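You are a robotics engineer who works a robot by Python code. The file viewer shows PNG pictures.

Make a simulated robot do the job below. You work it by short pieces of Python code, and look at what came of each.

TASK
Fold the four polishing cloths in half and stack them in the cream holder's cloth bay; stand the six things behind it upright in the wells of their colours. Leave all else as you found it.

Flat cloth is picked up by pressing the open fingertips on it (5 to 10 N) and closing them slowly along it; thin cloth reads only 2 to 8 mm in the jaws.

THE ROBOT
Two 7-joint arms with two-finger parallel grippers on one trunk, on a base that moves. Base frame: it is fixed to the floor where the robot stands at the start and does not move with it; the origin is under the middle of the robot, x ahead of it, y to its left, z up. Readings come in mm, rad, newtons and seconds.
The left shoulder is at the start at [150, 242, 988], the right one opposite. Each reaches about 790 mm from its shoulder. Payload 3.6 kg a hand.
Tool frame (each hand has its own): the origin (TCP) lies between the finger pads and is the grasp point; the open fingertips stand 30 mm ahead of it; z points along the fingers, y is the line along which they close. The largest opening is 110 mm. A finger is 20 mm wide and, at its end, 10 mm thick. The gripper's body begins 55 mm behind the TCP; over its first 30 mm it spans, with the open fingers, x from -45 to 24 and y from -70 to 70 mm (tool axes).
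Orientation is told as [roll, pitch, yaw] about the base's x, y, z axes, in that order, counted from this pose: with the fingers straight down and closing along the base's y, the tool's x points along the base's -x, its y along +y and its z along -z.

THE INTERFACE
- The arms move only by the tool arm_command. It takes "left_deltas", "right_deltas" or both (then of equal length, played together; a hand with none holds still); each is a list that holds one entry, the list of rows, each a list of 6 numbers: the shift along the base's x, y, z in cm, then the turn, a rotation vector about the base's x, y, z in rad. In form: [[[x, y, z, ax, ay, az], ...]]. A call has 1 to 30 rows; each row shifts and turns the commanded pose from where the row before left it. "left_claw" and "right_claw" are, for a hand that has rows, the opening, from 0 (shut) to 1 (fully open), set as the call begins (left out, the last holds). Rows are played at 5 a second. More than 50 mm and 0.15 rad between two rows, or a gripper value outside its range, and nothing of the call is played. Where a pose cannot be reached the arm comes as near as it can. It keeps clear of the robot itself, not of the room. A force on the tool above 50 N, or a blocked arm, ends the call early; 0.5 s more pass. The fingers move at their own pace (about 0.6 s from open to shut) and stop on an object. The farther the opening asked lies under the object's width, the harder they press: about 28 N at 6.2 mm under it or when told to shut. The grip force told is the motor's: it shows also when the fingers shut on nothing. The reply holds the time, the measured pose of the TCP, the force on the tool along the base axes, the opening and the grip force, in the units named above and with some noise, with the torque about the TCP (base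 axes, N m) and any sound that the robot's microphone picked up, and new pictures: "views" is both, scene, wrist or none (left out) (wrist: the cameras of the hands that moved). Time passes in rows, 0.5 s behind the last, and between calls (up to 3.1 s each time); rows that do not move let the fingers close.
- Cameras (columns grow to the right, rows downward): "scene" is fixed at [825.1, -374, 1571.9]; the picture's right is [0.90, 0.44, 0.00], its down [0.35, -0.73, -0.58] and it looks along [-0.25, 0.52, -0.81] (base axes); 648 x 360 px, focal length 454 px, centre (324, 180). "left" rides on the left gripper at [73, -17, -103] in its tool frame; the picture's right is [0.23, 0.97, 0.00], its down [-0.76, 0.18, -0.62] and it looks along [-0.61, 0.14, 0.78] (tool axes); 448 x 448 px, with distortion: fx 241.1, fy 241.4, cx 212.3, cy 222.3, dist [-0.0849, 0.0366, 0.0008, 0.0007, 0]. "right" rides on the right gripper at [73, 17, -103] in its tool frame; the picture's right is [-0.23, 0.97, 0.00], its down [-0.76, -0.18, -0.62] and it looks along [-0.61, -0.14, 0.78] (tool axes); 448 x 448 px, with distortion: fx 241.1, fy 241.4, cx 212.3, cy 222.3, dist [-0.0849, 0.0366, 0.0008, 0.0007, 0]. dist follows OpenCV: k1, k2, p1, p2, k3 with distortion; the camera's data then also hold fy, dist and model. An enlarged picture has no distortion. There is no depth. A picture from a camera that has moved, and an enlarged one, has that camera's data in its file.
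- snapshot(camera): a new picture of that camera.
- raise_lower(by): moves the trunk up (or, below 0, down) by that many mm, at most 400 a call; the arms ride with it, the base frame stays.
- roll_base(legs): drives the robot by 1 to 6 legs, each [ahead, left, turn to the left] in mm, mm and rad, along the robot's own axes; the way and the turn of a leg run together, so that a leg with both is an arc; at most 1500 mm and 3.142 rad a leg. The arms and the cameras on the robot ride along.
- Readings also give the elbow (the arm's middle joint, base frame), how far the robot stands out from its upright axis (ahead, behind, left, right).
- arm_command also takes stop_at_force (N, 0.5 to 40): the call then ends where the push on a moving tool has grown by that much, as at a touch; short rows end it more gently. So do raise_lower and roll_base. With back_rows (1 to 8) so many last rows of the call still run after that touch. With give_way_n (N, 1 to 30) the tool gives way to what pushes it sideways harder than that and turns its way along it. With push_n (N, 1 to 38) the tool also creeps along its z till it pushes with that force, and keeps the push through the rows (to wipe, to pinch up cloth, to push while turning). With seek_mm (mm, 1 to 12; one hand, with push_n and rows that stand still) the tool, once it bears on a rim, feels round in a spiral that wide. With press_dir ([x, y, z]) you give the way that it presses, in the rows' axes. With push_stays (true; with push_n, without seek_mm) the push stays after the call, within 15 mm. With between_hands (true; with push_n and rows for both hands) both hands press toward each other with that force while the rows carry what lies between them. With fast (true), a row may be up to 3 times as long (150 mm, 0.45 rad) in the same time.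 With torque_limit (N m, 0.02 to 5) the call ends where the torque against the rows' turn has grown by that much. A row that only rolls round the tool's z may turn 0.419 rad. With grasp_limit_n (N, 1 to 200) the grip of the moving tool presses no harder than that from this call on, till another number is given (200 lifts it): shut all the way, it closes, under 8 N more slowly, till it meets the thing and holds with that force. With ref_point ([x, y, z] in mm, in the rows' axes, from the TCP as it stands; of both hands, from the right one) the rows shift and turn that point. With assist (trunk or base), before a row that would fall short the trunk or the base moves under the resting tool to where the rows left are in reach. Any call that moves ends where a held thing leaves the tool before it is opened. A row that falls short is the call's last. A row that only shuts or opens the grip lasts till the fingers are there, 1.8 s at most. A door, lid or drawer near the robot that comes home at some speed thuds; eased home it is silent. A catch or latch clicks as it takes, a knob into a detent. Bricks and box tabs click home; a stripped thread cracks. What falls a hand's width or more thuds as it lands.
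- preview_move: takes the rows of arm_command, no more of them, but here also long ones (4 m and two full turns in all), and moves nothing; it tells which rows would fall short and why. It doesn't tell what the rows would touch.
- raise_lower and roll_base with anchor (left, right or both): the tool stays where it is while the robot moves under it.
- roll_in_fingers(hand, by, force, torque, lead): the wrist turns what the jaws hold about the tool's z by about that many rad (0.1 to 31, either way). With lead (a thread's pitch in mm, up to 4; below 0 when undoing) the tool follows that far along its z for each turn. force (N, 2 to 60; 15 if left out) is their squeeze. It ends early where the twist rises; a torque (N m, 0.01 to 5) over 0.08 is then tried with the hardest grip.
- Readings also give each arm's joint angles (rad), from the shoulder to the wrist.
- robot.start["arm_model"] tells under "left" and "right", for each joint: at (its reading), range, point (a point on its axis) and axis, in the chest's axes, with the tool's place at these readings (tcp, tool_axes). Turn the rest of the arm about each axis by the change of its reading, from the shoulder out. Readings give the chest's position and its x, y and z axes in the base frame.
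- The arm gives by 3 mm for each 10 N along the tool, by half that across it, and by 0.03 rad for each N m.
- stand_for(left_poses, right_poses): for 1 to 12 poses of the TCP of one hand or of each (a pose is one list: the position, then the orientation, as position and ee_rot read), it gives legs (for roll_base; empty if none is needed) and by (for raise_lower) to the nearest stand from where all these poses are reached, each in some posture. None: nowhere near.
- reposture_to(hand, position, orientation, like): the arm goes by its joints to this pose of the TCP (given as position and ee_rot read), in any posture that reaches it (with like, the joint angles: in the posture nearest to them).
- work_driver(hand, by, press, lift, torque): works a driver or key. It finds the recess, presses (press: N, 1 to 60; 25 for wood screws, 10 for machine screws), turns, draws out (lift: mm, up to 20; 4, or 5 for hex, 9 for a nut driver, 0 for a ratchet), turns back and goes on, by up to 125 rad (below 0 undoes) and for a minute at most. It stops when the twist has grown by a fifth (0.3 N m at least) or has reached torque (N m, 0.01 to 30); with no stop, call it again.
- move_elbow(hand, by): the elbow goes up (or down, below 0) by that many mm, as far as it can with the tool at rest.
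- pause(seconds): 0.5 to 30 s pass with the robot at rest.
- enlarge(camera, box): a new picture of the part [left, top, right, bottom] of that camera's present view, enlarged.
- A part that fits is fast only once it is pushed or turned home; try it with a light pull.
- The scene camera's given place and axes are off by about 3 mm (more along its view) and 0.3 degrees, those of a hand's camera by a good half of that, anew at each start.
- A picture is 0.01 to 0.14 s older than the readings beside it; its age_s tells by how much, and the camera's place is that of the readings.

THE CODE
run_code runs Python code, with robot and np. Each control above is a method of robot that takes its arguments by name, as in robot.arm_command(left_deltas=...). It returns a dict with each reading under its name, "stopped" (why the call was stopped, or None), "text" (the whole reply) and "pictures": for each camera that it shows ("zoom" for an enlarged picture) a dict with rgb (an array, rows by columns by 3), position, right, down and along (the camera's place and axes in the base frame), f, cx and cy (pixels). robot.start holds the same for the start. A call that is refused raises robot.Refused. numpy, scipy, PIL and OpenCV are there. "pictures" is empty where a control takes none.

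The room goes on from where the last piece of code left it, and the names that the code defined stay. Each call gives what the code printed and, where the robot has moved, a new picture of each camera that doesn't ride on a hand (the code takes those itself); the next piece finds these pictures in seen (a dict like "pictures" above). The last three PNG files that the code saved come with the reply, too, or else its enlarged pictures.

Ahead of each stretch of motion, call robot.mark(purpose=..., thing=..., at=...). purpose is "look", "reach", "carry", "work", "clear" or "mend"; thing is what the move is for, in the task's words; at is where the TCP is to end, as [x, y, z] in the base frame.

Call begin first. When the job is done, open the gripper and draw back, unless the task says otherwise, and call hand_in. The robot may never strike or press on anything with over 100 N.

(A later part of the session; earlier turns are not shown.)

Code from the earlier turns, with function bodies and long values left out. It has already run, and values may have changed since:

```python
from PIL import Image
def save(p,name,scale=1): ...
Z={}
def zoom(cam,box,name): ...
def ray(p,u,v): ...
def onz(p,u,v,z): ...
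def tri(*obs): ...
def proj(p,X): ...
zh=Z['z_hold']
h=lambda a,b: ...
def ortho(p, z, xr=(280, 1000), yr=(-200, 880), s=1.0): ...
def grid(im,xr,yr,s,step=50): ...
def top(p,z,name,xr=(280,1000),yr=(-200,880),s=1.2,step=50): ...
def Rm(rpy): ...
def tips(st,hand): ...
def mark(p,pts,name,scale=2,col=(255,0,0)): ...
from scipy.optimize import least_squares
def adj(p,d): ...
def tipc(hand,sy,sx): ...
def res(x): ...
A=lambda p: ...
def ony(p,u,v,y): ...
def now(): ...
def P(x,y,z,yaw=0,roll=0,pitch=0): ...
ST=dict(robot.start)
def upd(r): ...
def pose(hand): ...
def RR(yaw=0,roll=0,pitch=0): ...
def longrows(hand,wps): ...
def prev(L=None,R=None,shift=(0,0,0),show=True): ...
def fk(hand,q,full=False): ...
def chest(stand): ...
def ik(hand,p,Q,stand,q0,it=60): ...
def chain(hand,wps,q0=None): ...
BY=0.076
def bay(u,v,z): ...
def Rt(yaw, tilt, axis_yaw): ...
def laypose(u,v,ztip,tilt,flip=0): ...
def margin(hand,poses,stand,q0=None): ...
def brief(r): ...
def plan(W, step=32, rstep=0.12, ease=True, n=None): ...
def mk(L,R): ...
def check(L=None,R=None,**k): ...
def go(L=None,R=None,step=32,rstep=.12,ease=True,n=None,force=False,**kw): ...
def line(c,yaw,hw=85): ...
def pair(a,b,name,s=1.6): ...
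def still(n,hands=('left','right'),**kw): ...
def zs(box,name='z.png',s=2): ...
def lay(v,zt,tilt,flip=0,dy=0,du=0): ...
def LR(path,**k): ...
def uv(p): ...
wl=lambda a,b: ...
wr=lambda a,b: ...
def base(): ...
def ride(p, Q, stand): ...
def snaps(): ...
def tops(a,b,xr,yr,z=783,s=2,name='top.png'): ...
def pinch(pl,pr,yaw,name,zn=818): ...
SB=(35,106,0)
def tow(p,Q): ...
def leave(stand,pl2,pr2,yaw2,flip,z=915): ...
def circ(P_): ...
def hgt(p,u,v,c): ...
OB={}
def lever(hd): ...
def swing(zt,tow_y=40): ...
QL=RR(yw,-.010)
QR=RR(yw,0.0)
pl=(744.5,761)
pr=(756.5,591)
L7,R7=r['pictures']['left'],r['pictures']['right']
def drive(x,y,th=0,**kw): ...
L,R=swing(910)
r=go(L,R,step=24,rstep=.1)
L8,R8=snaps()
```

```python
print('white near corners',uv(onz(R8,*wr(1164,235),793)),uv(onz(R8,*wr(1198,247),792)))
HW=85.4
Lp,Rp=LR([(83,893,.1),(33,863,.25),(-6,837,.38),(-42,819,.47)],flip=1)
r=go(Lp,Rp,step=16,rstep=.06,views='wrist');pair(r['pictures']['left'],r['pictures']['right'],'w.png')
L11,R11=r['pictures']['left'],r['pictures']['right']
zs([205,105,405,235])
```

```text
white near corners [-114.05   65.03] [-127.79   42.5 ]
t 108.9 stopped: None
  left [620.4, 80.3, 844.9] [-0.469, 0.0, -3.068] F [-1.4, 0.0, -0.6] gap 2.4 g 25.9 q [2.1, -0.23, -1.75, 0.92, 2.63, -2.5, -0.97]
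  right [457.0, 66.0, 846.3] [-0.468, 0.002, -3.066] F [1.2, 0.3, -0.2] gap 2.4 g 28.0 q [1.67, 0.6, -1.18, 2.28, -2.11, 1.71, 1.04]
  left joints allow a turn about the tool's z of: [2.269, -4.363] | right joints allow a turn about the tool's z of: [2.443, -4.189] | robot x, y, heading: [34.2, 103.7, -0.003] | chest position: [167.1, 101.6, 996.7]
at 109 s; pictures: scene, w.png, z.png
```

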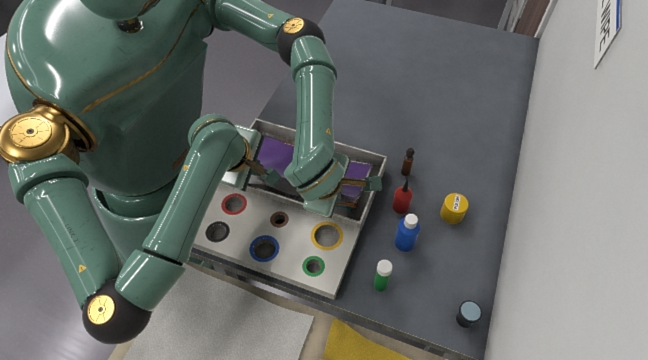

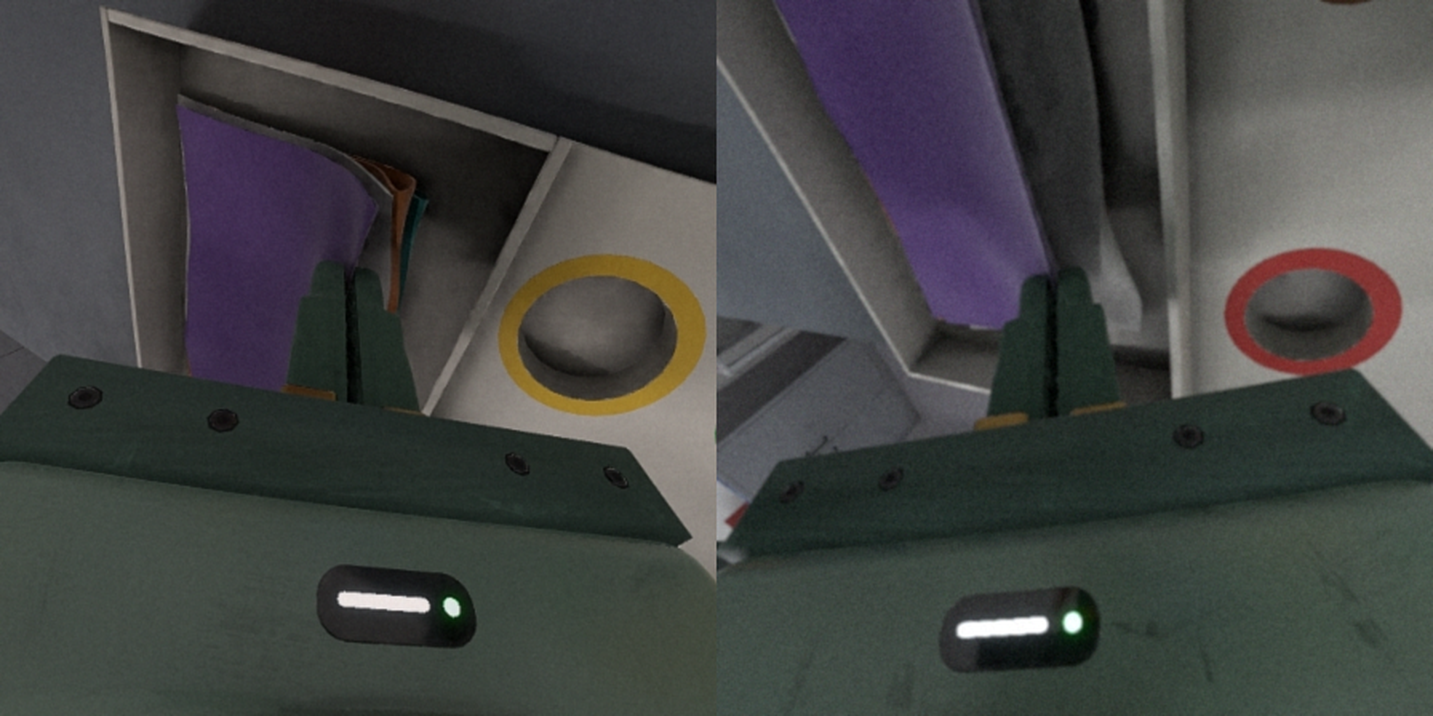

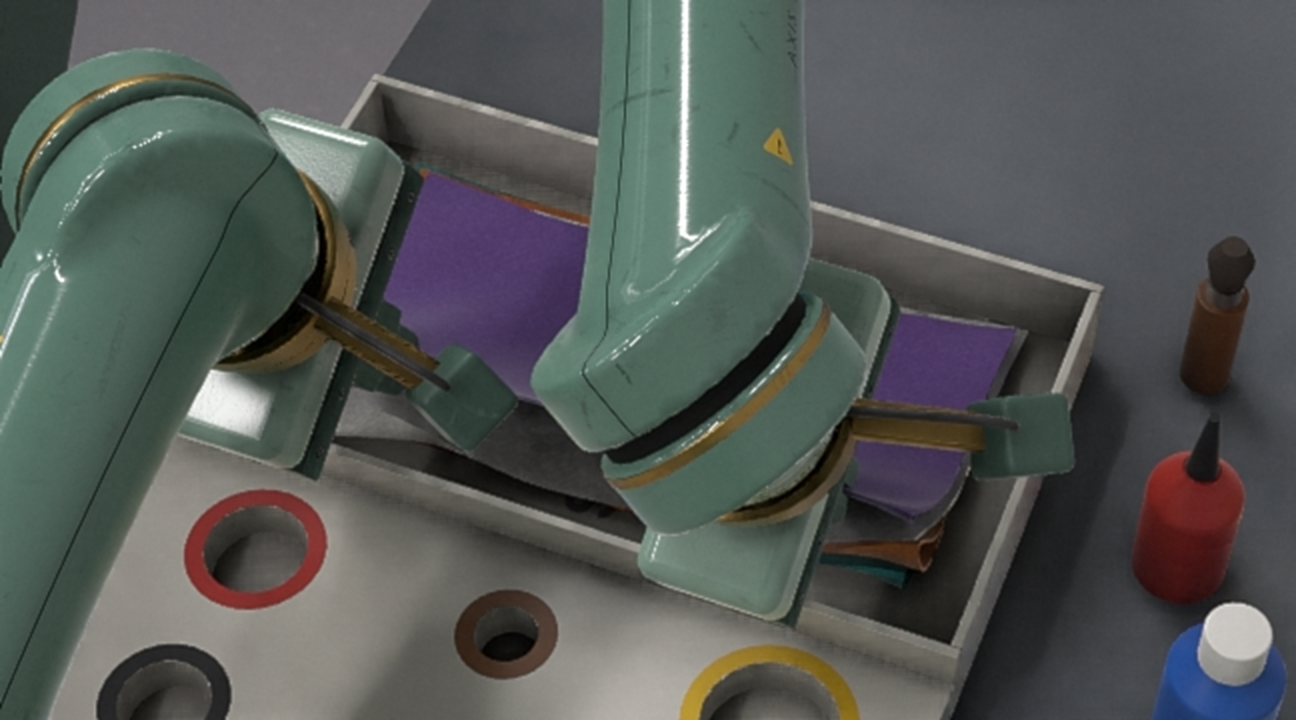

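```python
ZD=803.5
def ringfit(p,seed,z=ZD,rmax=40,name=None):
    # top view about the seed; the ring's outer edge against the cream deck
    s=5;xr=(seed[0]-rmax,seed[0]+rmax);yr=(seed[1]-rmax,seed[1]+rmax);im=ortho(p,z,xr,yr,s).astype(float);return im,xr,yr,s
WS={'red':(443.6,-5.9),'black':(448.8,-73.8),'blue':(548.6,-65.8),'green':(648,-58.6),'yellow':(643.2,9.3),'brown':(543.4,1.7)}
ims=[]
for k,c in WS.items():
    im,xr,yr,s=ringfit(A(zh),c);ims.append(grid(im.astype('uint8'),xr,yr,s,10))
Image.fromarray(np.vstack([np.hstack(ims[:3]),np.hstack(ims[3:])])).save('top.png')
def Rp_(yaw,tilt): return RR(yaw,0,-tilt)   # fingers lean along the yaw direction
q0=np.array(ST['right_joint angles'])
def seq(yw_pick,yw_place):
    S=[((928-10,-25,835),Rp_(.076,.33)),((910,-30,900),Rp_(.076,.33)),((440,-74,880),Rp_(-.2,.33)),((440,-74,838),Rp_(-.2,.33))]
    for n in('red','brown','blue','green','yellow'):
        S+=[((*OB[n]['c'],925),RR(yw_pick)),((*OB[n]['c'],837),RR(yw_pick)),((*WS[n],842),RR(yw_place)),((*WS[n],920),RR(yw_place))]
    return S
qs=np.array([2.2,.3,-1.7,1.2,-1.9,1.8,-1.8])
for sd in [(70,280,.5),(90,300,.5),(90,330,.45),(100,340,.35),(80,260,.6),(70,250,.7),(110,370,.3)]:
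    m,_=margin('right',seq(-.6,-1.3),sd,qs);print(sd,m)
```

```text
(70, 280, 0.5) [-0.46 -0.54 -0.95 -1.21  0.52  0.71 -0.58 -0.18  0.58  0.73  0.1   0.19  0.28  0.46  0.26  0.22  0.18  0.33  0.41  0.37  0.23  0.28  0.36  0.18]
(90, 300, 0.5) [-0.45 -0.54 -1.25 -1.51  0.49  0.55 -0.49 -0.13  0.57  0.62  0.08  0.17  0.22  0.44  0.17  0.15  0.16  0.31  0.35  0.33  0.3   0.36  0.29  0.09]
(90, 330, 0.45) [-0.54 -0.62 -1.26 -1.49  0.46  0.53 -0.29 -0.04  0.56  0.64  0.14  0.23  0.18  0.38  0.22  0.18  0.09  0.24  0.39  0.36  0.28  0.33  0.31  0.11]
(100, 340, 0.35) [-0.52 -0.59 -0.91 -1.04  0.39  0.45 -0.36  0.    0.36  0.34  0.13  0.08  0.37  0.52  0.17  0.    0.1   0.27  0.5   0.42  0.18  0.22  0.45  0.22]
(80, 260, 0.6) [-0.41 -0.52 -1.36 -1.68  0.46  0.65 -0.65 -0.28  0.56  0.62  0.04  0.13  0.19  0.46  0.08  0.08  0.21  0.37  0.29  0.28  0.36  0.42  0.24  0.05]
(70, 250, 0.7) [-0.5  -0.64 -1.67 -2.03  0.28  0.63 -0.85 -0.5   0.51  0.61  0.06  0.08  0.44  0.6  -0.27 -0.04  0.16  0.32  0.22  0.21  0.45  0.52  0.28  0.27]
(110, 370, 0.3) [-0.59 -0.66 -0.95 -1.09  0.39  0.44 -0.17  0.    0.37  0.35  0.17  0.07  0.33  0.5   0.17  0.    0.05  0.21  0.52  0.44  0.17  0.21  0.48  0.22]
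at 109 s; pictures: top.png
```

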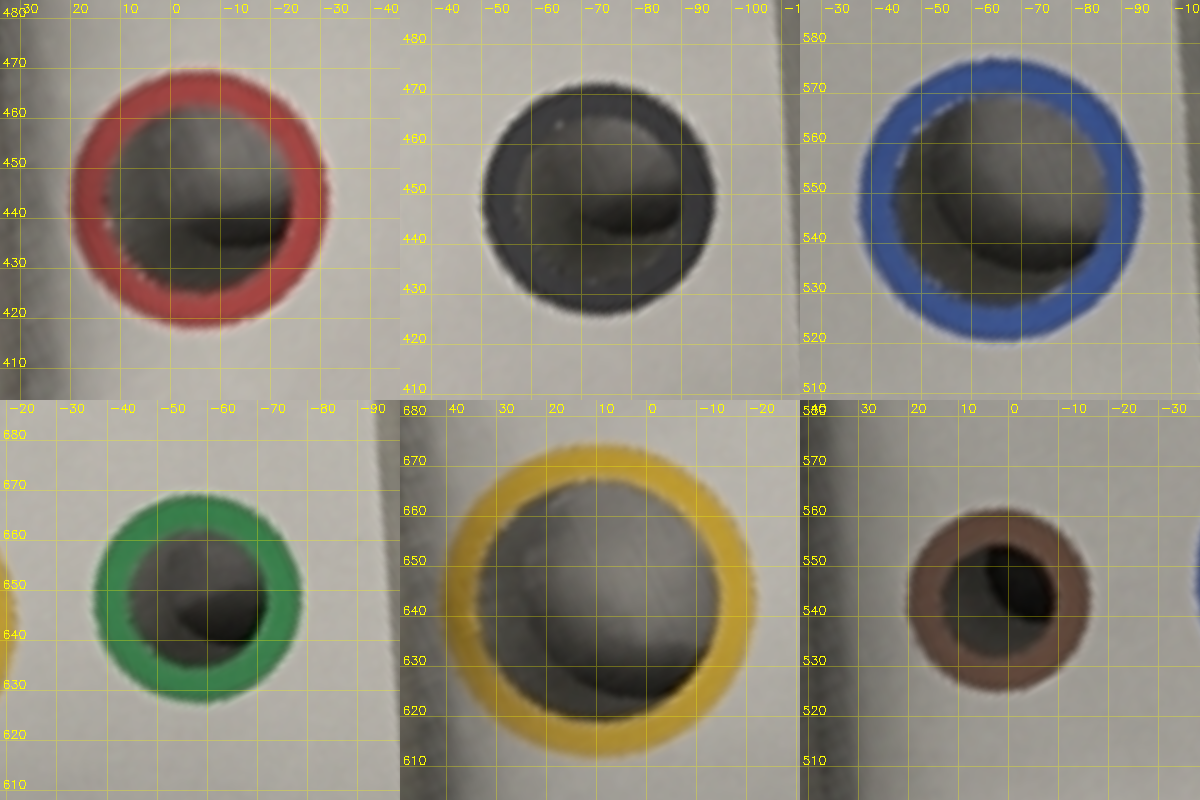

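```python
def show(hand,S,sd,q):
    for p,Q in S:
        q,ep,er,mg,el=ik(hand,p,Q,sd,q,50);print('  ',np.round(p).tolist(),q,'err %.0f %.2f m %.2f'%(ep,er,mg),el.round())
for sd in [(95,300,.4),(100,220,.4),(100,150,.3)]:
    print(sd)
    show('right',[((918,-25,835),Rp_(y,t)) for y,t in[(-.6,.5),(-.3,.4),(0,.33)]]+[((449,-64,838),Rp_(-1.5,.33))]+[((*WS['red'],z),RR(-1.9)) for z in(842,920)],sd,qs)
```

```text
(95, 300, 0.4)
   [918, -25, 835] [ 2.22  1.16 -1.94  1.2  -2.3   1.48 -2.47] err 0 0.00 m 0.53 [ 568.  -62. 1019.]
   [918, -25, 835] [ 2.24  1.18 -1.95  1.12 -2.07  1.42 -2.88] err 0 0.00 m 0.12 [ 565.  -65. 1020.]
   [918, -25, 835] [ 2.34  1.13 -2.14  1.   -1.78  1.37 -3.  ] err 0 0.30 m 0.00 [ 569.  -57. 1033.]
   [449, -64, 838] [ 1.66  2.57 -1.32  2.51 -2.28  1.88 -1.64] err 63 0.21 m 0.00 [ 186. -134. 1066.]
   [444.0, -6.0, 842.0] [ 1.9   2.53 -1.31  2.51 -2.    2.   -1.31] err 53 0.19 m 0.00 [ 184. -144. 1008.]
   [444.0, -6.0, 920.0] [ 1.84  2.45 -0.91  2.51 -1.82  2.26 -1.42] err 20 0.08 m 0.00 [ 206. -152. 1029.]
(100, 220, 0.4)
   [918, -25, 835] [ 2.23  1.05 -1.98  1.3  -2.33  1.55 -2.3 ] err 0 0.00 m 0.53 [ 591. -114. 1028.]
   [918, -25, 835] [ 2.23  1.09 -1.94  1.25 -2.14  1.47 -2.67] err 0 0.00 m 0.33 [ 585. -124. 1026.]
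   [918, -25, 835] [ 2.29  1.08 -2.04  1.17 -1.91  1.41 -3.  ] err 0 0.06 m 0.00 [ 585. -123. 1034.]
   [449, -64, 838] [ 1.6   2.4  -1.13  2.51 -2.18  1.98 -1.32] err 117 0.42 m 0.00 [ 239. -232. 1073.]
   [444.0, -6.0, 842.0] [ 1.84  2.35 -1.17  2.51 -1.86  1.91 -0.89] err 112 0.39 m 0.00 [ 244. -244. 1021.]
   [444.0, -6.0, 920.0] [ 1.69  2.23 -0.62  2.51 -1.53  2.08 -0.91] err 65 0.23 m 0.00 [ 278. -246. 1057.]
(100, 150, 0.3)
   [918, -25, 835] [ 2.2   0.7  -2.    1.16 -2.24  1.54 -2.19] err 0 0.00 m 0.56 [ 606. -135. 1040.]
   [918, -25, 835] [ 2.19  0.76 -1.96  1.15 -2.08  1.45 -2.54] err 0 0.00 m 0.46 [ 601. -152. 1037.]
   [918, -25, 835] [ 2.2   0.77 -1.97  1.09 -1.89  1.4  -2.93] err 0 0.00 m 0.07 [ 599. -155. 1039.]
   [449, -64, 838] [ 2.34  1.42 -1.75  2.51 -2.25  2.43 -0.81] err 85 0.37 m 0.00 [ 471. -307. 1012.]
   [444.0, -6.0, 842.0] [ 2.11  1.46 -1.42  2.51 -1.92  2.   -0.17] err 102 0.37 m 0.00 [ 463. -312. 1003.]
   [444.0, -6.0, 920.0] [ 2.29  1.3  -1.16  2.51 -1.61  2.19 -0.19] err 58 0.21 m 0.00 [ 495. -287. 1037.]
at 109 s; pictures: none, as the robot has not moved
```

```python
def gp(c,ztip,yaw,tilt=0,zc=None):
    # TCP pose with the lowest fingertip corner at ztip and the pads' end on the thing's axis
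    Q=Rp_(yaw,tilt);a=22 if tilt else 30
    X=np.array([c[0],c[1],ztip+10*np.sin(tilt)+(30-a)*np.cos(tilt)]);return X-a*Q[:,2],Q
def seq2():
    S=[]
    for n in('blue','green'): S+=[gp(OB[n]['c'],895,-1.3),gp(OB[n]['c'],810,-1.3),gp(WS[n],814,-1.5),gp(WS[n],890,-1.5)]
    S+=[gp(OB['black']['c']-[20,-10],860,-.5,.6),gp(OB['black']['c'],804,-.5,.6),gp(WS['black'],880,-.9,.6),gp(WS['black'],808,-.9,.6)]
    for n in('red','brown','yellow'): S+=[gp(OB[n]['c'],895 if n!='yellow' else 850,-1.3),gp(OB[n]['c'],810,-1.3),gp(WS[n],814,-1.5),gp(WS[n],890,-1.5)]
    return S
for sd in [(70,420,.3),(85,430,.25),(95,450,.2),(100,470,.15),(80,450,.3),(95,420,.2)]:
    m,_=margin('right',seq2(),sd,qs);print(sd,m)
```

```text
(70, 420, 0.3) [ 0.51  0.67  0.49  0.38  0.32  0.44  0.63  0.49  0.32  0.25 -0.3  -0.31  0.56  0.73  0.17  0.15  0.6   0.78  0.42  0.41  0.29  0.33  0.61  0.53]
(85, 430, 0.25) [ 0.52  0.71  0.53  0.4   0.37  0.48  0.65  0.5   0.34  0.3  -0.21 -0.21  0.57  0.75  0.17  0.18  0.61  0.79  0.4   0.43  0.34  0.38  0.6   0.31]
(95, 450, 0.2) [ 0.53  0.68  0.58  0.44  0.32  0.44  0.69  0.5   0.31  0.26 -0.11 -0.09  0.58  0.76  0.2   0.2   0.62  0.79  0.43  0.47  0.09  0.11  0.51  0.38]
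(100, 470, 0.15) [0.53 0.62 0.65 0.49 0.21 0.35 0.69 0.5  0.24 0.15 0.01 0.03 0.59 0.78 0.25 0.25 0.62 0.79 0.48 0.52 0.04 0.06 0.64 0.66]
(80, 450, 0.3) [ 0.48  0.67  0.46  0.35  0.26  0.38  0.61  0.48  0.25  0.19 -0.54 -0.69  0.54  0.7   0.12  0.11  0.58  0.75  0.46  0.36  0.35  0.39  0.65  0.65]
(95, 420, 0.2) [ 0.55  0.74  0.56  0.45  0.37  0.44  0.69  0.51  0.28  0.24 -0.25 -0.5   0.6   0.78  0.11  0.19  0.63  0.79  0.35  0.42  0.05  0.08  0.57  0.65]
at 109 s; pictures: none, as the robot has not moved
```

```python
SA=(100,100,.22);SB2=(85,430,.22)
YB=-.05;TB=.35
print(margin('right',[gp(OB['black']['c']-[25,0],880,YB,TB),gp(OB['black']['c'],804,YB,TB),gp(OB['black']['c']-[10,0],850,YB,TB),gp((700,-150),880,-.8,TB),gp(WS['black']+np.array([15,-330]),880,-1.3,TB)],SA,qs)[0])
S=[gp(WS['black'],860,-1.3,TB),gp(WS['black'],808,-1.3,TB)]
for n in('red','brown','blue','green','yellow'): S+=[gp(OB[n]['c'],895 if n!='yellow' else 850,-1.3),gp(OB[n]['c'],810,-1.3),gp(WS[n],814,-1.5),gp(WS[n],890,-1.5)]
print(margin('right',S,SB2,qs)[0])
def out4():
    pl,Ql=pose('left');pr,Qr=pose('right');e=ride(*gp(OB['black']['c']-[25,0],880,YB,TB),SA)
    L=[(pl-50*Ql[:,2],Ql),((610,160,935),Rt(BY-np.pi,.22,BY)),((545,320,950),RR(BY-np.pi+.1)),((480,420,955),RR(BY-np.pi+.2))]
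    R=[(pr-50*Qr[:,2],Qr),((490,-10,930),Rt(-2.6,.22,BY)),((640,-120,930),Rp_(-1.45,.15)),e]
    return L,R
L,R=out4();print(R[-1][0]);check(L,R,step=30,rstep=.138)
```

```text
[0.15 0.16 0.14 0.45 0.15]
[0.16 0.12 0.58 0.77 0.16 0.22 0.62 0.79 0.4  0.48 0.32 0.37 0.24 0.03 0.34 0.46 0.45 0.26 0.07 0.09 0.53 0.47]
[ 785.99 -192.93  911.61]
24 rows: every row is in reach
at 109 s; pictures: scene
```

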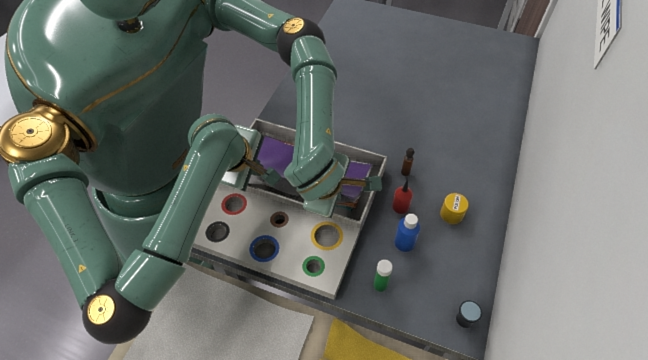

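```python
robot.mark(purpose='clear',thing='purple polishing cloth',at=[480,420,955])
still(2,left_claw=.2,right_claw=.2)
L,R=out4()
r=go(L,R,step=30,rstep=.138)
robot.mark(purpose='reach',thing='black loupe',at=[float(v) for v in gp(OB['black']['c'],804,YB,TB)[0]])
drive(*SA)
zs([205,105,405,235])
def rs(): return robot.snapshot(camera='right')['pictures']['right']
R12=rs();save(R12,'w.png',2)
```

```text
t 109.6 stopped: None
  left [620.7, 81.0, 845.0] [-0.469, 0.0, -3.068] F [0.1, 0.0, -0.5] gap 22.4 g 0.0 q [2.1, -0.23, -1.75, 0.93, 2.64, -2.5, -0.97]
  right [456.8, 66.0, 845.9] [-0.468, 0.002, -3.066] F [-0.3, 0.0, 0.1] gap 22.4 g 0.0 q [1.67, 0.6, -1.18, 2.28, -2.11, 1.7, 1.04]
  left joints allow a turn about the tool's z of: [2.269, -4.363] | right joints allow a turn about the tool's z of: [2.443, -4.189] | robot x, y, heading: [34.2, 103.7, -0.003] | chest position: [167.2, 101.5, 996.7]
t 114.8 stopped: None
  left [480.8, 419.7, 954.9] [0.005, -0.004, -2.868] F [-0.4, 0.2, -0.5] gap 22.4 g 0.0 q [2.4, 1.23, -1.53, 2.13, 2.87, -2.39, -1.0]
  right [786.5, -193.4, 910.9] [-0.003, -0.349, -0.265] F [-0.3, 0.3, 0.2] gap 22.4 g 0.1 q [2.27, 0.55, -1.87, 1.05, -1.99, 1.61, -2.87]
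  left joints allow a turn about the tool's z of: [1.92, -4.189] | right joints allow a turn about the tool's z of: [6.109, -0.175] | robot x, y, heading: [34.2, 103.7, -0.003] | chest position: [167.4, 101.6, 996.3]
t 116.6 stopped: None
  left [464.7, 506.6, 955.3] [0.003, -0.004, -2.651] F [-0.4, -0.6, 0.0] gap 22.4 g 0.0 q [2.4, 1.23, -1.53, 2.13, 2.87, -2.39, -1.0]
  right [894.3, -26.3, 911.8] [-0.003, -0.351, -0.052] F [0.0, 0.0, 0.2] gap 22.4 g 0.2 q [2.28, 0.55, -1.87, 1.06, -1.99, 1.61, -2.86]
  robot x, y, heading: [95.1, 96.0, 0.216] | chest position: [226.5, 128.6, 996.4]
at 117 s; pictures: scene, z.png, w.png
```

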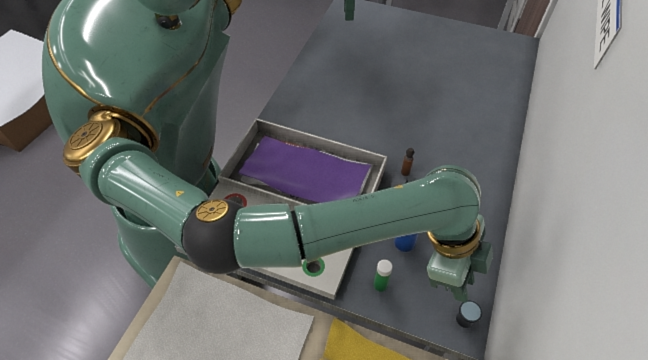

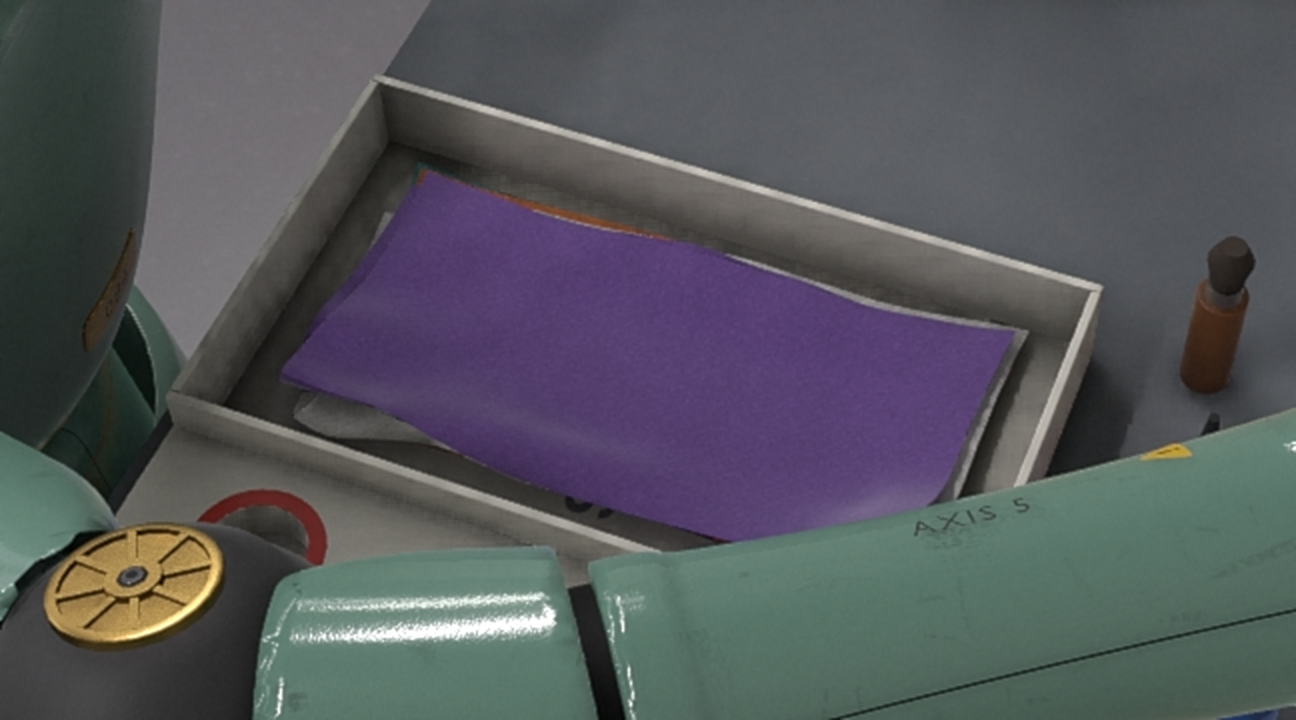

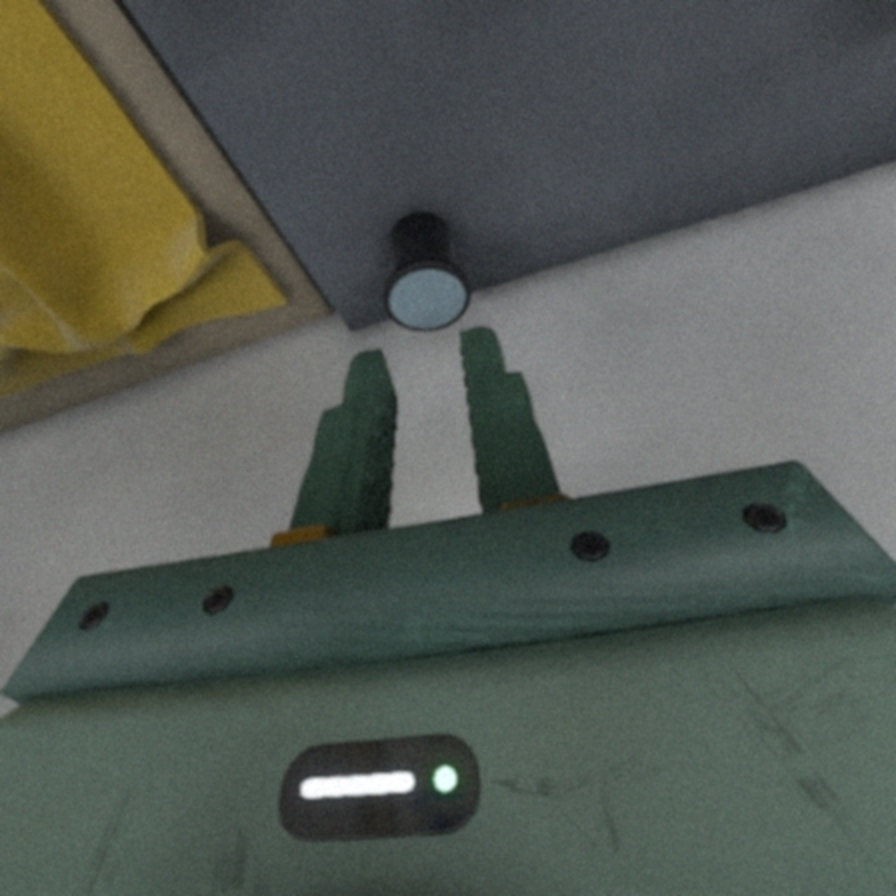

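```python
def rz(box,name='z.png',s=2,gain=1.0):
    p=robot.enlarge(camera='right',box=[int(v) for v in box])['pictures']['zoom']
    im=(255*(np.asarray(p['rgb'])/255.)**(1/gain)).astype('uint8');Image.fromarray(im).resize((int(448*s),int(448*s)),Image.LANCZOS).save(name);return p
pz=rz([170,92,260,182],gain=1.6)
```

```text
at 117 s; pictures: z.png
```

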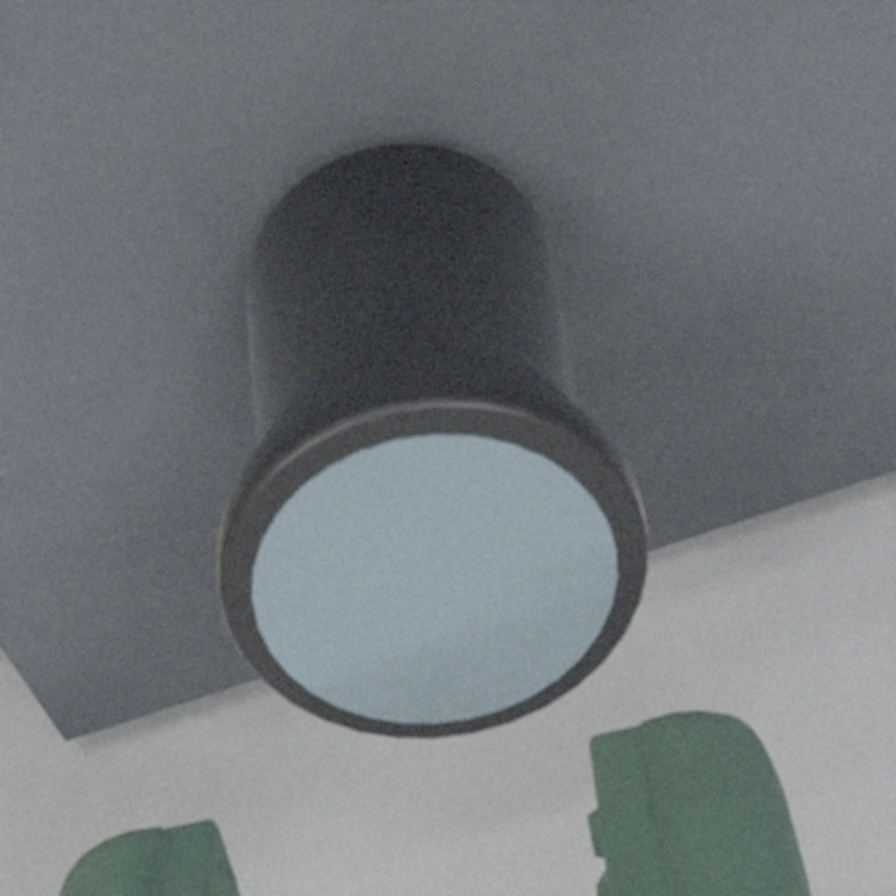

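```python
ZT=781.3
print(circ([onz(pz,*h(*a),ZT) for a in[(255,252),(300,178),(405,143),(490,168),(540,225)]]))
for zz in(820.5,821.5,822.5): print(zz,circ([onz(pz,*h(*a),zz) for a in[(252,590),(300,490),(440,433),(560,470),(617,565),(560,672),(425,722),(310,690)]]))
p=A(Z['o2']);print('scene lens',circ([onz(p,*h(*a),821.7) for a in[(933,500),(998,437),(1099,535),(1032,597),(965,570),(1068,467)]]))
print('wall',onz(pz,*h(68,740),ZT),onz(pz,*h(890,472),ZT))
```

```text
(array([932.07, -29.1 ]), np.float64(14.634191549386895))
820.5 (array([935.65, -29.74]), np.float64(16.504437596739145))
821.5 (array([934.77, -29.58]), np.float64(16.40349302426826))
822.5 (array([933.9 , -29.42]), np.float64(16.30254845183479))
scene lens (array([928.04, -24.46]), np.float64(16.174722435148897))
wall [978.   -83.37 781.3 ] [971.03  15.3  781.3 ]
at 117 s; pictures: none, as the robot has not moved
```

```python
cb=np.array([932.7,-29.2]);g=gp(cb,805.3,YB,TB);print(g[0])
go(None,[(g[0]+[-8,0,28],g[1]),g],step=17,right_claw=.48)
r=still(2,hands=('right',),right_claw=0,grasp_limit_n=12,views='wrist');save(r['pictures']['right'],'w.png',2)
```

```text
[925.17 -28.82 836.91]
t 118.2 stopped: None
  left [464.9, 507.0, 955.0] [0.003, -0.005, -2.651] F [-0.1, -0.5, 0.0] gap 22.4 g 0.0 q [2.4, 1.23, -1.53, 2.13, 2.87, -2.39, -1.0]
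  right [924.8, -28.1, 836.6] [-0.005, -0.349, -0.052] F [-0.1, 0.1, 0.1] gap 52.4 g 0.1 q [2.1, 0.48, -1.85, 0.87, -1.97, 1.46, -2.89]
  right joints allow a turn about the tool's z of: [6.109, 0.0] | robot x, y, heading: [95.1, 96.0, 0.217] | chest position: [226.7, 129.0, 996.3]
t 119.8 stopped: None
  left [464.9, 507.0, 954.9] [0.003, -0.005, -2.651] F [-0.2, -0.4, -0.1] gap 22.4 g 0.1 q [2.4, 1.23, -1.53, 2.13, 2.87, -2.39, -1.0]
  right [925.1, -28.4, 836.9] [-0.002, -0.353, -0.054] F [0.2, 0.2, 0.2] gap 36.7 g 11.0 q [2.1, 0.48, -1.85, 0.87, -1.97, 1.46, -2.88]
  right joints allow a turn about the tool's z of: [6.109, 0.0] | robot x, y, heading: [95.1, 96.0, 0.217] | chest position: [226.8, 129.0, 996.2]
at 120 s; pictures: scene, w.png
```

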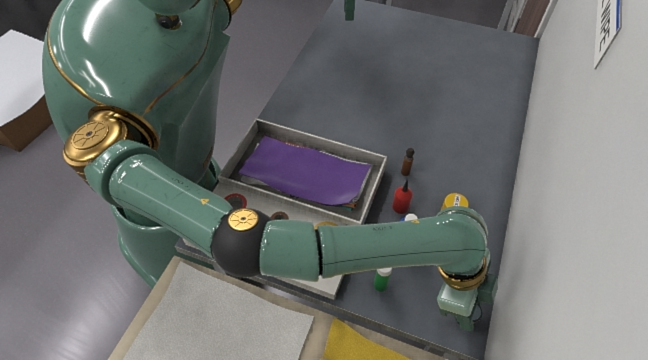

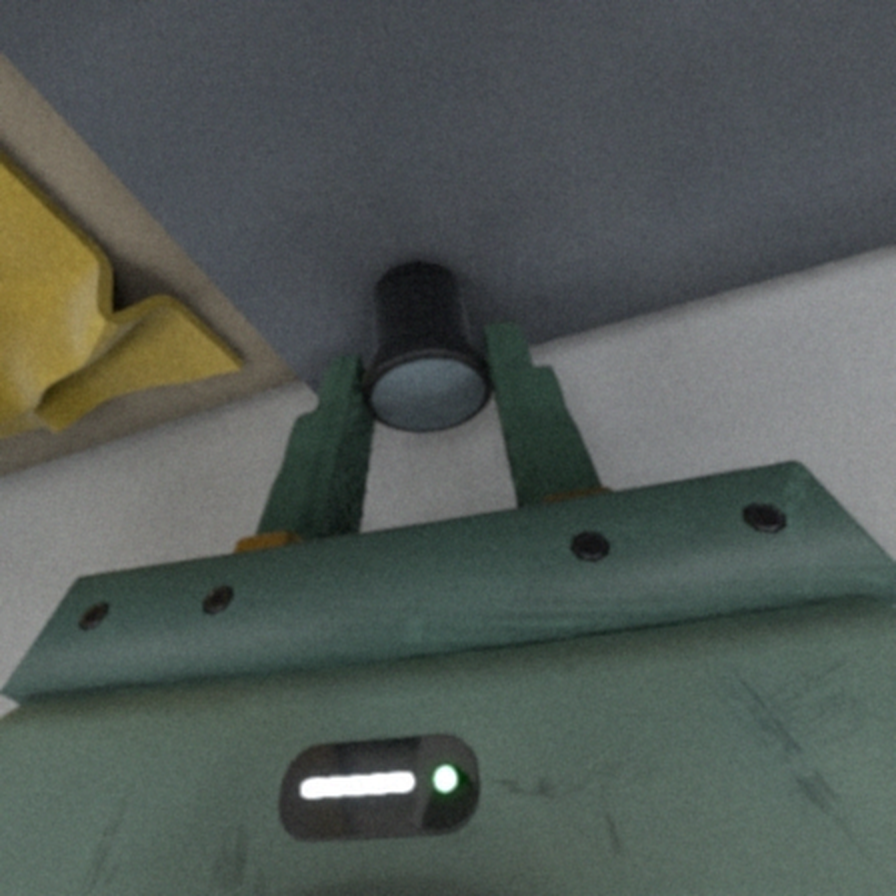

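```python
pz=rz([165,120,265,220],name='z0.png',gain=1.6);PZ_black=pz;GP=pose('right')
SB2=(90,428,.25);YP_=-1.3
e=gp(WS['black'],855,YP_,TB);e=ride(*e,SB2);print(e[0])
robot.mark(purpose='carry',thing='black loupe',at=[float(v) for v in gp(WS['black'],809,YP_,TB)[0]])
p,Q=pose('right')
r=go(None,[(p+[-6,0,40],Q),((860,-95,920),Rp_(-.25,TB)),((680,-250,920),Rp_(-.8,TB)),e],step=36)
assert r['right_finger_gap']>30
drive(*SB2)
R13=rs();save(R13,'w.png',2)
```

```text
[ 439.89 -405.04  886.61]
t 124.4 stopped: None
  left [464.7, 506.9, 955.1] [0.003, -0.005, -2.651] F [-0.4, -0.1, -0.4] gap 22.4 g 0.0 q [2.4, 1.23, -1.53, 2.13, 2.87, -2.4, -1.0]
  right [439.9, -405.4, 886.8] [0.004, -0.347, -1.326] F [0.4, 0.2, -0.1] gap 36.7 g 10.8 q [2.02, 2.37, -1.28, 2.37, -2.55, 2.29, -2.51]
  right joints allow a turn about the tool's z of: [5.76, -0.873] | robot x, y, heading: [95.1, 96.0, 0.217] | chest position: [227.0, 128.9, 995.6]
t 126.8 stopped: None
  left [445.0, 839.2, 954.9] [0.004, -0.005, -2.622] F [-0.2, -0.1, -0.6] gap 22.4 g 0.1 q [2.4, 1.23, -1.53, 2.13, 2.87, -2.4, -1.0]
  right [447.2, -73.2, 887.0] [0.003, -0.347, -1.297] F [0.3, 0.4, 0.0] gap 36.7 g 10.9 q [2.02, 2.37, -1.28, 2.37, -2.56, 2.3, -2.51]
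  robot x, y, heading: [86.1, 422.6, 0.247] | chest position: [218.5, 454.7, 995.4]
at 127 s; pictures: scene, z0.png, w.png
```

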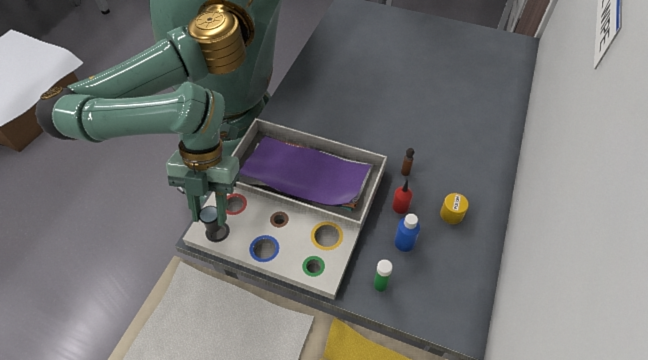

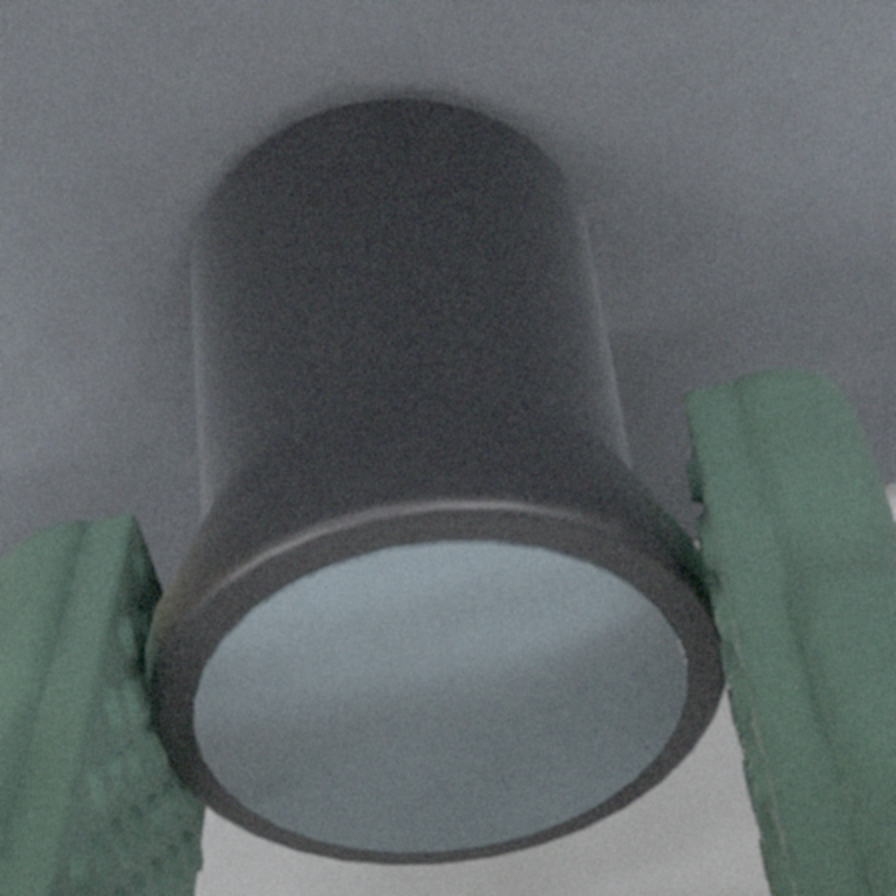

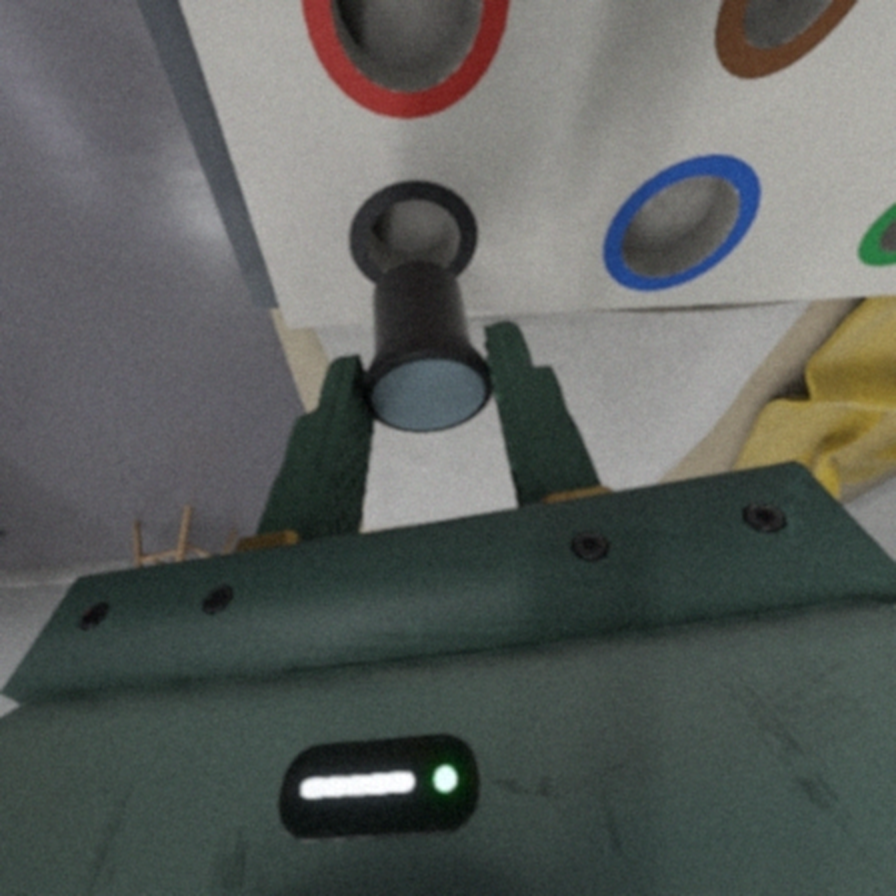

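```python
from scipy.ndimage import map_coordinates,gaussian_filter
RO={'red':25.8,'black':23.3,'blue':28.3,'green':20.8,'yellow':31.3,'brown':18.2}
def fitring(p,c,r0,z,span=7,mask=None,iters=3):
    img=gaussian_filter(np.asarray(p['rgb']).astype(float),(.6,.6,0));H,W=img.shape[:2];c=np.array(c,float);an=np.linspace(0,2*np.pi,120,endpoint=False);rad=r0
    for it in range(iters):
        sp=span if it==0 else 3;rr=np.arange(r0-sp,r0+sp,.1);pts=[]
        for a in an:
            d=np.array([np.cos(a),np.sin(a)]);X=np.c_[c+rr[:,None]*d,np.full(len(rr),z)];u_=proj(p,X)-.5
            if u_.min()<1 or u_[:,0].max()>W-2 or u_[:,1].max()>H-2: continue
            if mask is not None and mask(u_[len(rr)//2]+.5): continue
            v=np.min([map_coordinates(img[...,k],[u_[:,1],u_[:,0]],order=1) for k in range(3)],0)
            gr=np.gradient(gaussian_filter(v,3));i=gr.argmax()
            if 3<i<len(rr)-4 and v[-1]>85 and v[-1]-v.min()>40:
                j=slice(max(0,i-10),i+11);w=np.clip(gr[j]-gr[i]*.4,0,None);pts.append(c+d*(rr[j]@w/w.sum()))
        pts=np.array(pts)
        if len(pts)<20: return None
        s=least_squares(lambda q:np.linalg.norm(pts-q[:2],axis=1)-q[2],[*c,r0],loss='cauchy',f_scale=.25);c=s.x[:2];rad=s.x[2]
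    return c,rad,int((np.abs(s.fun)<.5).sum())
REF={}
for k in WS:
    f=fitring(A(zh),WS[k],RO[k],ZD);REF[k]=f;print(k,f,uv(f[0]))
for z in(801,803.5,806):
    o={k:fitring(R13,np.array(WS[k]),RO[k],z) for k in('black','blue','red','brown')};print(z,o)
    print('  d',np.linalg.norm(o['black'][0]-o['blue'][0]),np.linalg.norm(REF['black'][0]-REF['blue'][0]),np.linalg.norm(o['black'][0]-o['red'][0]),np.linalg.norm(REF['black'][0]-REF['red'][0]))
pz=rz([165,120,265,220],name='z.png',gain=1.6)
```

```text
red (array([443.73,  -5.73]), np.float64(25.721873460942625), 120) [-100.11 -125.8 ]
black (array([448.98, -73.48]), np.float64(23.190344163026793), 120) [-100.02 -193.75]
blue (array([548.66, -65.78]), np.float64(28.229895426501493), 120) [  -0.04 -193.64]
green (array([648.33, -58.06]), np.float64(20.609065354235092), 120) [  99.93 -193.5 ]
yellow (array([643.11,   9.7 ]), np.float64(31.223202856698634), 120) [  99.87 -125.55]
brown (array([543.44,   1.96]), np.float64(18.301323870199607), 120) [  -0.11 -125.69]
801 {'black': (array([450.93, -79.84]), np.float64(24.071927820392453), 91), 'blue': (array([554.28, -72.84]), np.float64(29.266212719138622), 120), 'red': (array([446.2 ,  -9.53]), np.float64(26.663014853967223), 61), 'brown': (array([549.39,  -2.6 ]), np.float64(18.93121316732162), 53)}
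  d 103.5906647676249 99.97773177397039 70.46280105649764 67.95052992057083
803.5 {'black': (array([450.69, -78.09]), np.float64(23.692416148674933), 91), 'blue': (array([552.41, -71.21]), np.float64(28.8089396024224), 120), 'red': (array([446.04,  -8.9 ]), np.float64(26.24299109745081), 61), 'brown': (array([547.6 ,  -2.08]), np.float64(18.630510874117054), 53)}
  d 101.95269668808173 99.97773177397039 69.34633566578944 67.95052992057083
806 {'black': (array([450.44, -76.35]), np.float64(23.314258143113797), 91), 'blue': (array([550.54, -69.59]), np.float64(28.3481951144643), 120), 'red': (array([445.87,  -8.27]), np.float64(25.822871335759714), 61), 'brown': (array([545.8 ,  -1.55]), np.float64(18.341819727065225), 54)}
  d 100.32783863496775 99.97773177397039 68.23704671389346 67.95052992057083
at 127 s; pictures: z.png
```

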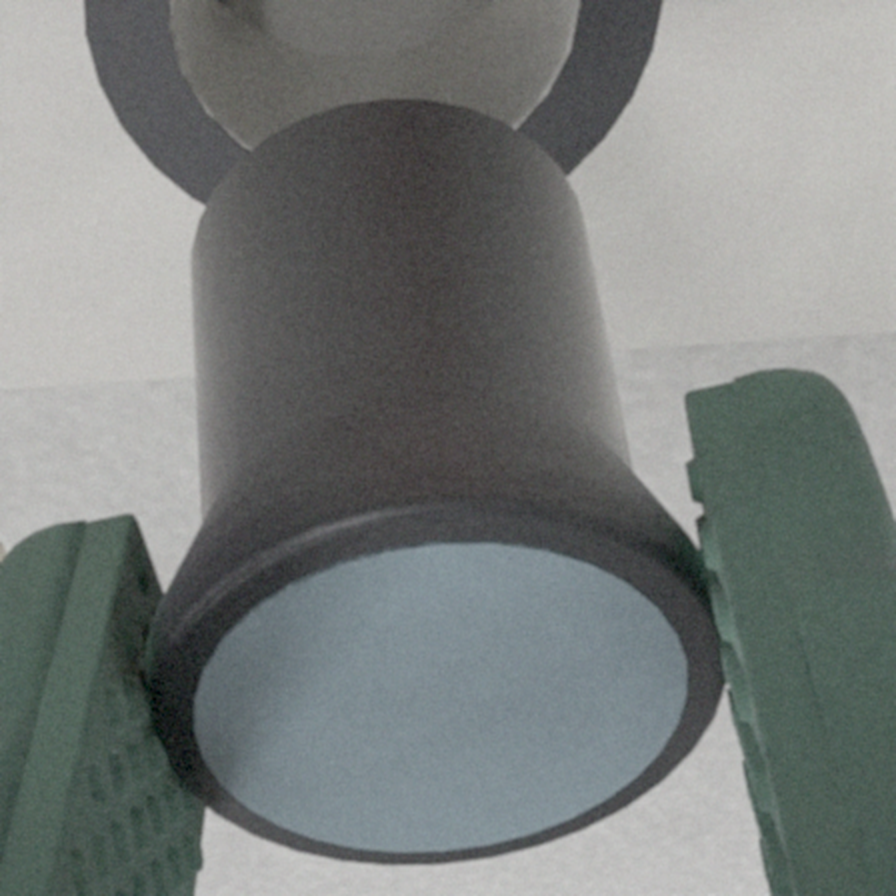

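```python
lens=[(194,705),(245,618),(350,560),(470,541),(590,570),(670,630),(688,680),(645,765),(540,830),(410,852),(280,820),(215,765)]
foot=[(193,255),(215,190),(280,130),(400,99),(500,120),(565,172),(585,215)]
sides=[(192,300),(196,420),(200,500),(592,250),(610,350),(630,460)]
for zz in(871,872,873,874): print(zz,circ([onz(pz,*h(*a),zz) for a in lens]))
for zz in(830,831.3,833,835): print(zz,circ([onz(pz,*h(*a),zz) for a in foot]))
def sidedist(p,pts,c):
    out=[]
    for a in pts:
        o,d=ray(p,*h(*a));n=np.array([-d[1],d[0]]);n/=np.linalg.norm(n);out.append((c-o[:2])@n)
    return np.array(out)
c,_=circ([onz(pz,*h(*a),873) for a in lens]);print(sidedist(pz,sides,c),pose('right')[0],pose('right')[1].T@(np.r_[c,873]-pose('right')[0]))
```

```text
871 (array([450.77, -84.52]), np.float64(16.818225423153574))
872 (array([450.6 , -83.22]), np.float64(16.628403465787763))
873 (array([450.43, -81.92]), np.float64(16.438581508417492))
874 (array([450.26, -80.62]), np.float64(16.24875955104859))
830 (array([450.21, -81.62]), np.float64(15.394932753326511))
831.3 (array([450.06, -80.49]), np.float64(15.24050827355444))
833 (array([449.87, -79.02]), np.float64(15.038568569218624))
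835 (array([449.64, -77.29]), np.float64(14.800992446490252))
[ 15.7   15.71  15.62 -15.27 -15.26 -15.26] [447.2 -73.2 887. ] [-3.95  0.7  16.32]
at 127 s; pictures: none, as the robot has not moved
```

```python
def insert(foot,well,zdeck,Q=None,depth=24,force=3.5):
    p,Q0=pose('right');off=Q0.T@(np.array(foot,float)-p);Q=Q0 if Q is None else Q
    tc=lambda z:np.r_[well,z]-Q@off
    go(None,[(tc(zdeck+12),Q),(tc(zdeck+4),Q)],step=10)
    p,Q1=pose('right');print('foot before',p+Q1@off,'well',well)
    r=go(None,[(tc(zdeck+1),Q),(tc(zdeck-depth),Q)],step=4.5,ease=False,stop_at_force=force,views='wrist')
    p,Q1=pose('right');f=p+Q1@off;print('foot now',f,'depth',zdeck-f[2]);return r,zdeck-f[2]
r,dep=insert((450.1,-80.5,831.3),np.array([450.4,-76.0]),806.5,Rp_(YP_,TB))
save(r['pictures']['right'],'w.png',2);zs([175,180,275,260])
```

```text
t 127.9 stopped: None
  left [445.0, 838.7, 955.2] [0.004, -0.005, -2.622] F [-0.3, -0.2, -0.6] gap 22.4 g 0.0 q [2.4, 1.23, -1.53, 2.13, 2.87, -2.4, -1.0]
  right [447.1, -69.0, 866.1] [0.003, -0.347, -1.297] F [0.2, -0.1, 0.1] gap 36.7 g 10.8 q [2.01, 2.39, -1.36, 2.4, -2.54, 2.19, -2.42]
  right joints allow a turn about the tool's z of: [5.585, -1.047] | robot x, y, heading: [86.1, 422.6, 0.247] | chest position: [218.3, 454.3, 995.7]
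foot before [450.  -76.3 810.4] well [450.4 -76. ]
t 129.1 stopped: stopped in row 4 (right hand): the force on the tool changed by as much as was asked; the commanded pose now lies on the row's line, as far along as the tool got
  left [445.0, 838.7, 955.2] [0.004, -0.005, -2.622] F [-0.3, -0.2, -0.8] gap 22.4 g 0.0 q [2.4, 1.23, -1.53, 2.13, 2.87, -2.4, -1.0]
  right [448.4, -68.1, 860.2] [-0.007, -0.349, -1.302] F [0.4, -0.1, 0.0] gap 36.7 g 10.9 q [2.0, 2.38, -1.38, 2.4, -2.54, 2.18, -2.39]
  right joints allow a turn about the tool's z of: [5.585, -1.047] | robot x, y, heading: [86.1, 422.6, 0.247] | chest position: [218.4, 454.3, 995.7] | stopped in row 4 (right hand): the force on the tool changed by as much as was asked; the commanded pose now lies on the row's line, as far along as the tool got
foot now [450.76 -75.67 804.51] depth 1.9893663588206891
at 129 s; pictures: scene, w.png, z.png
```

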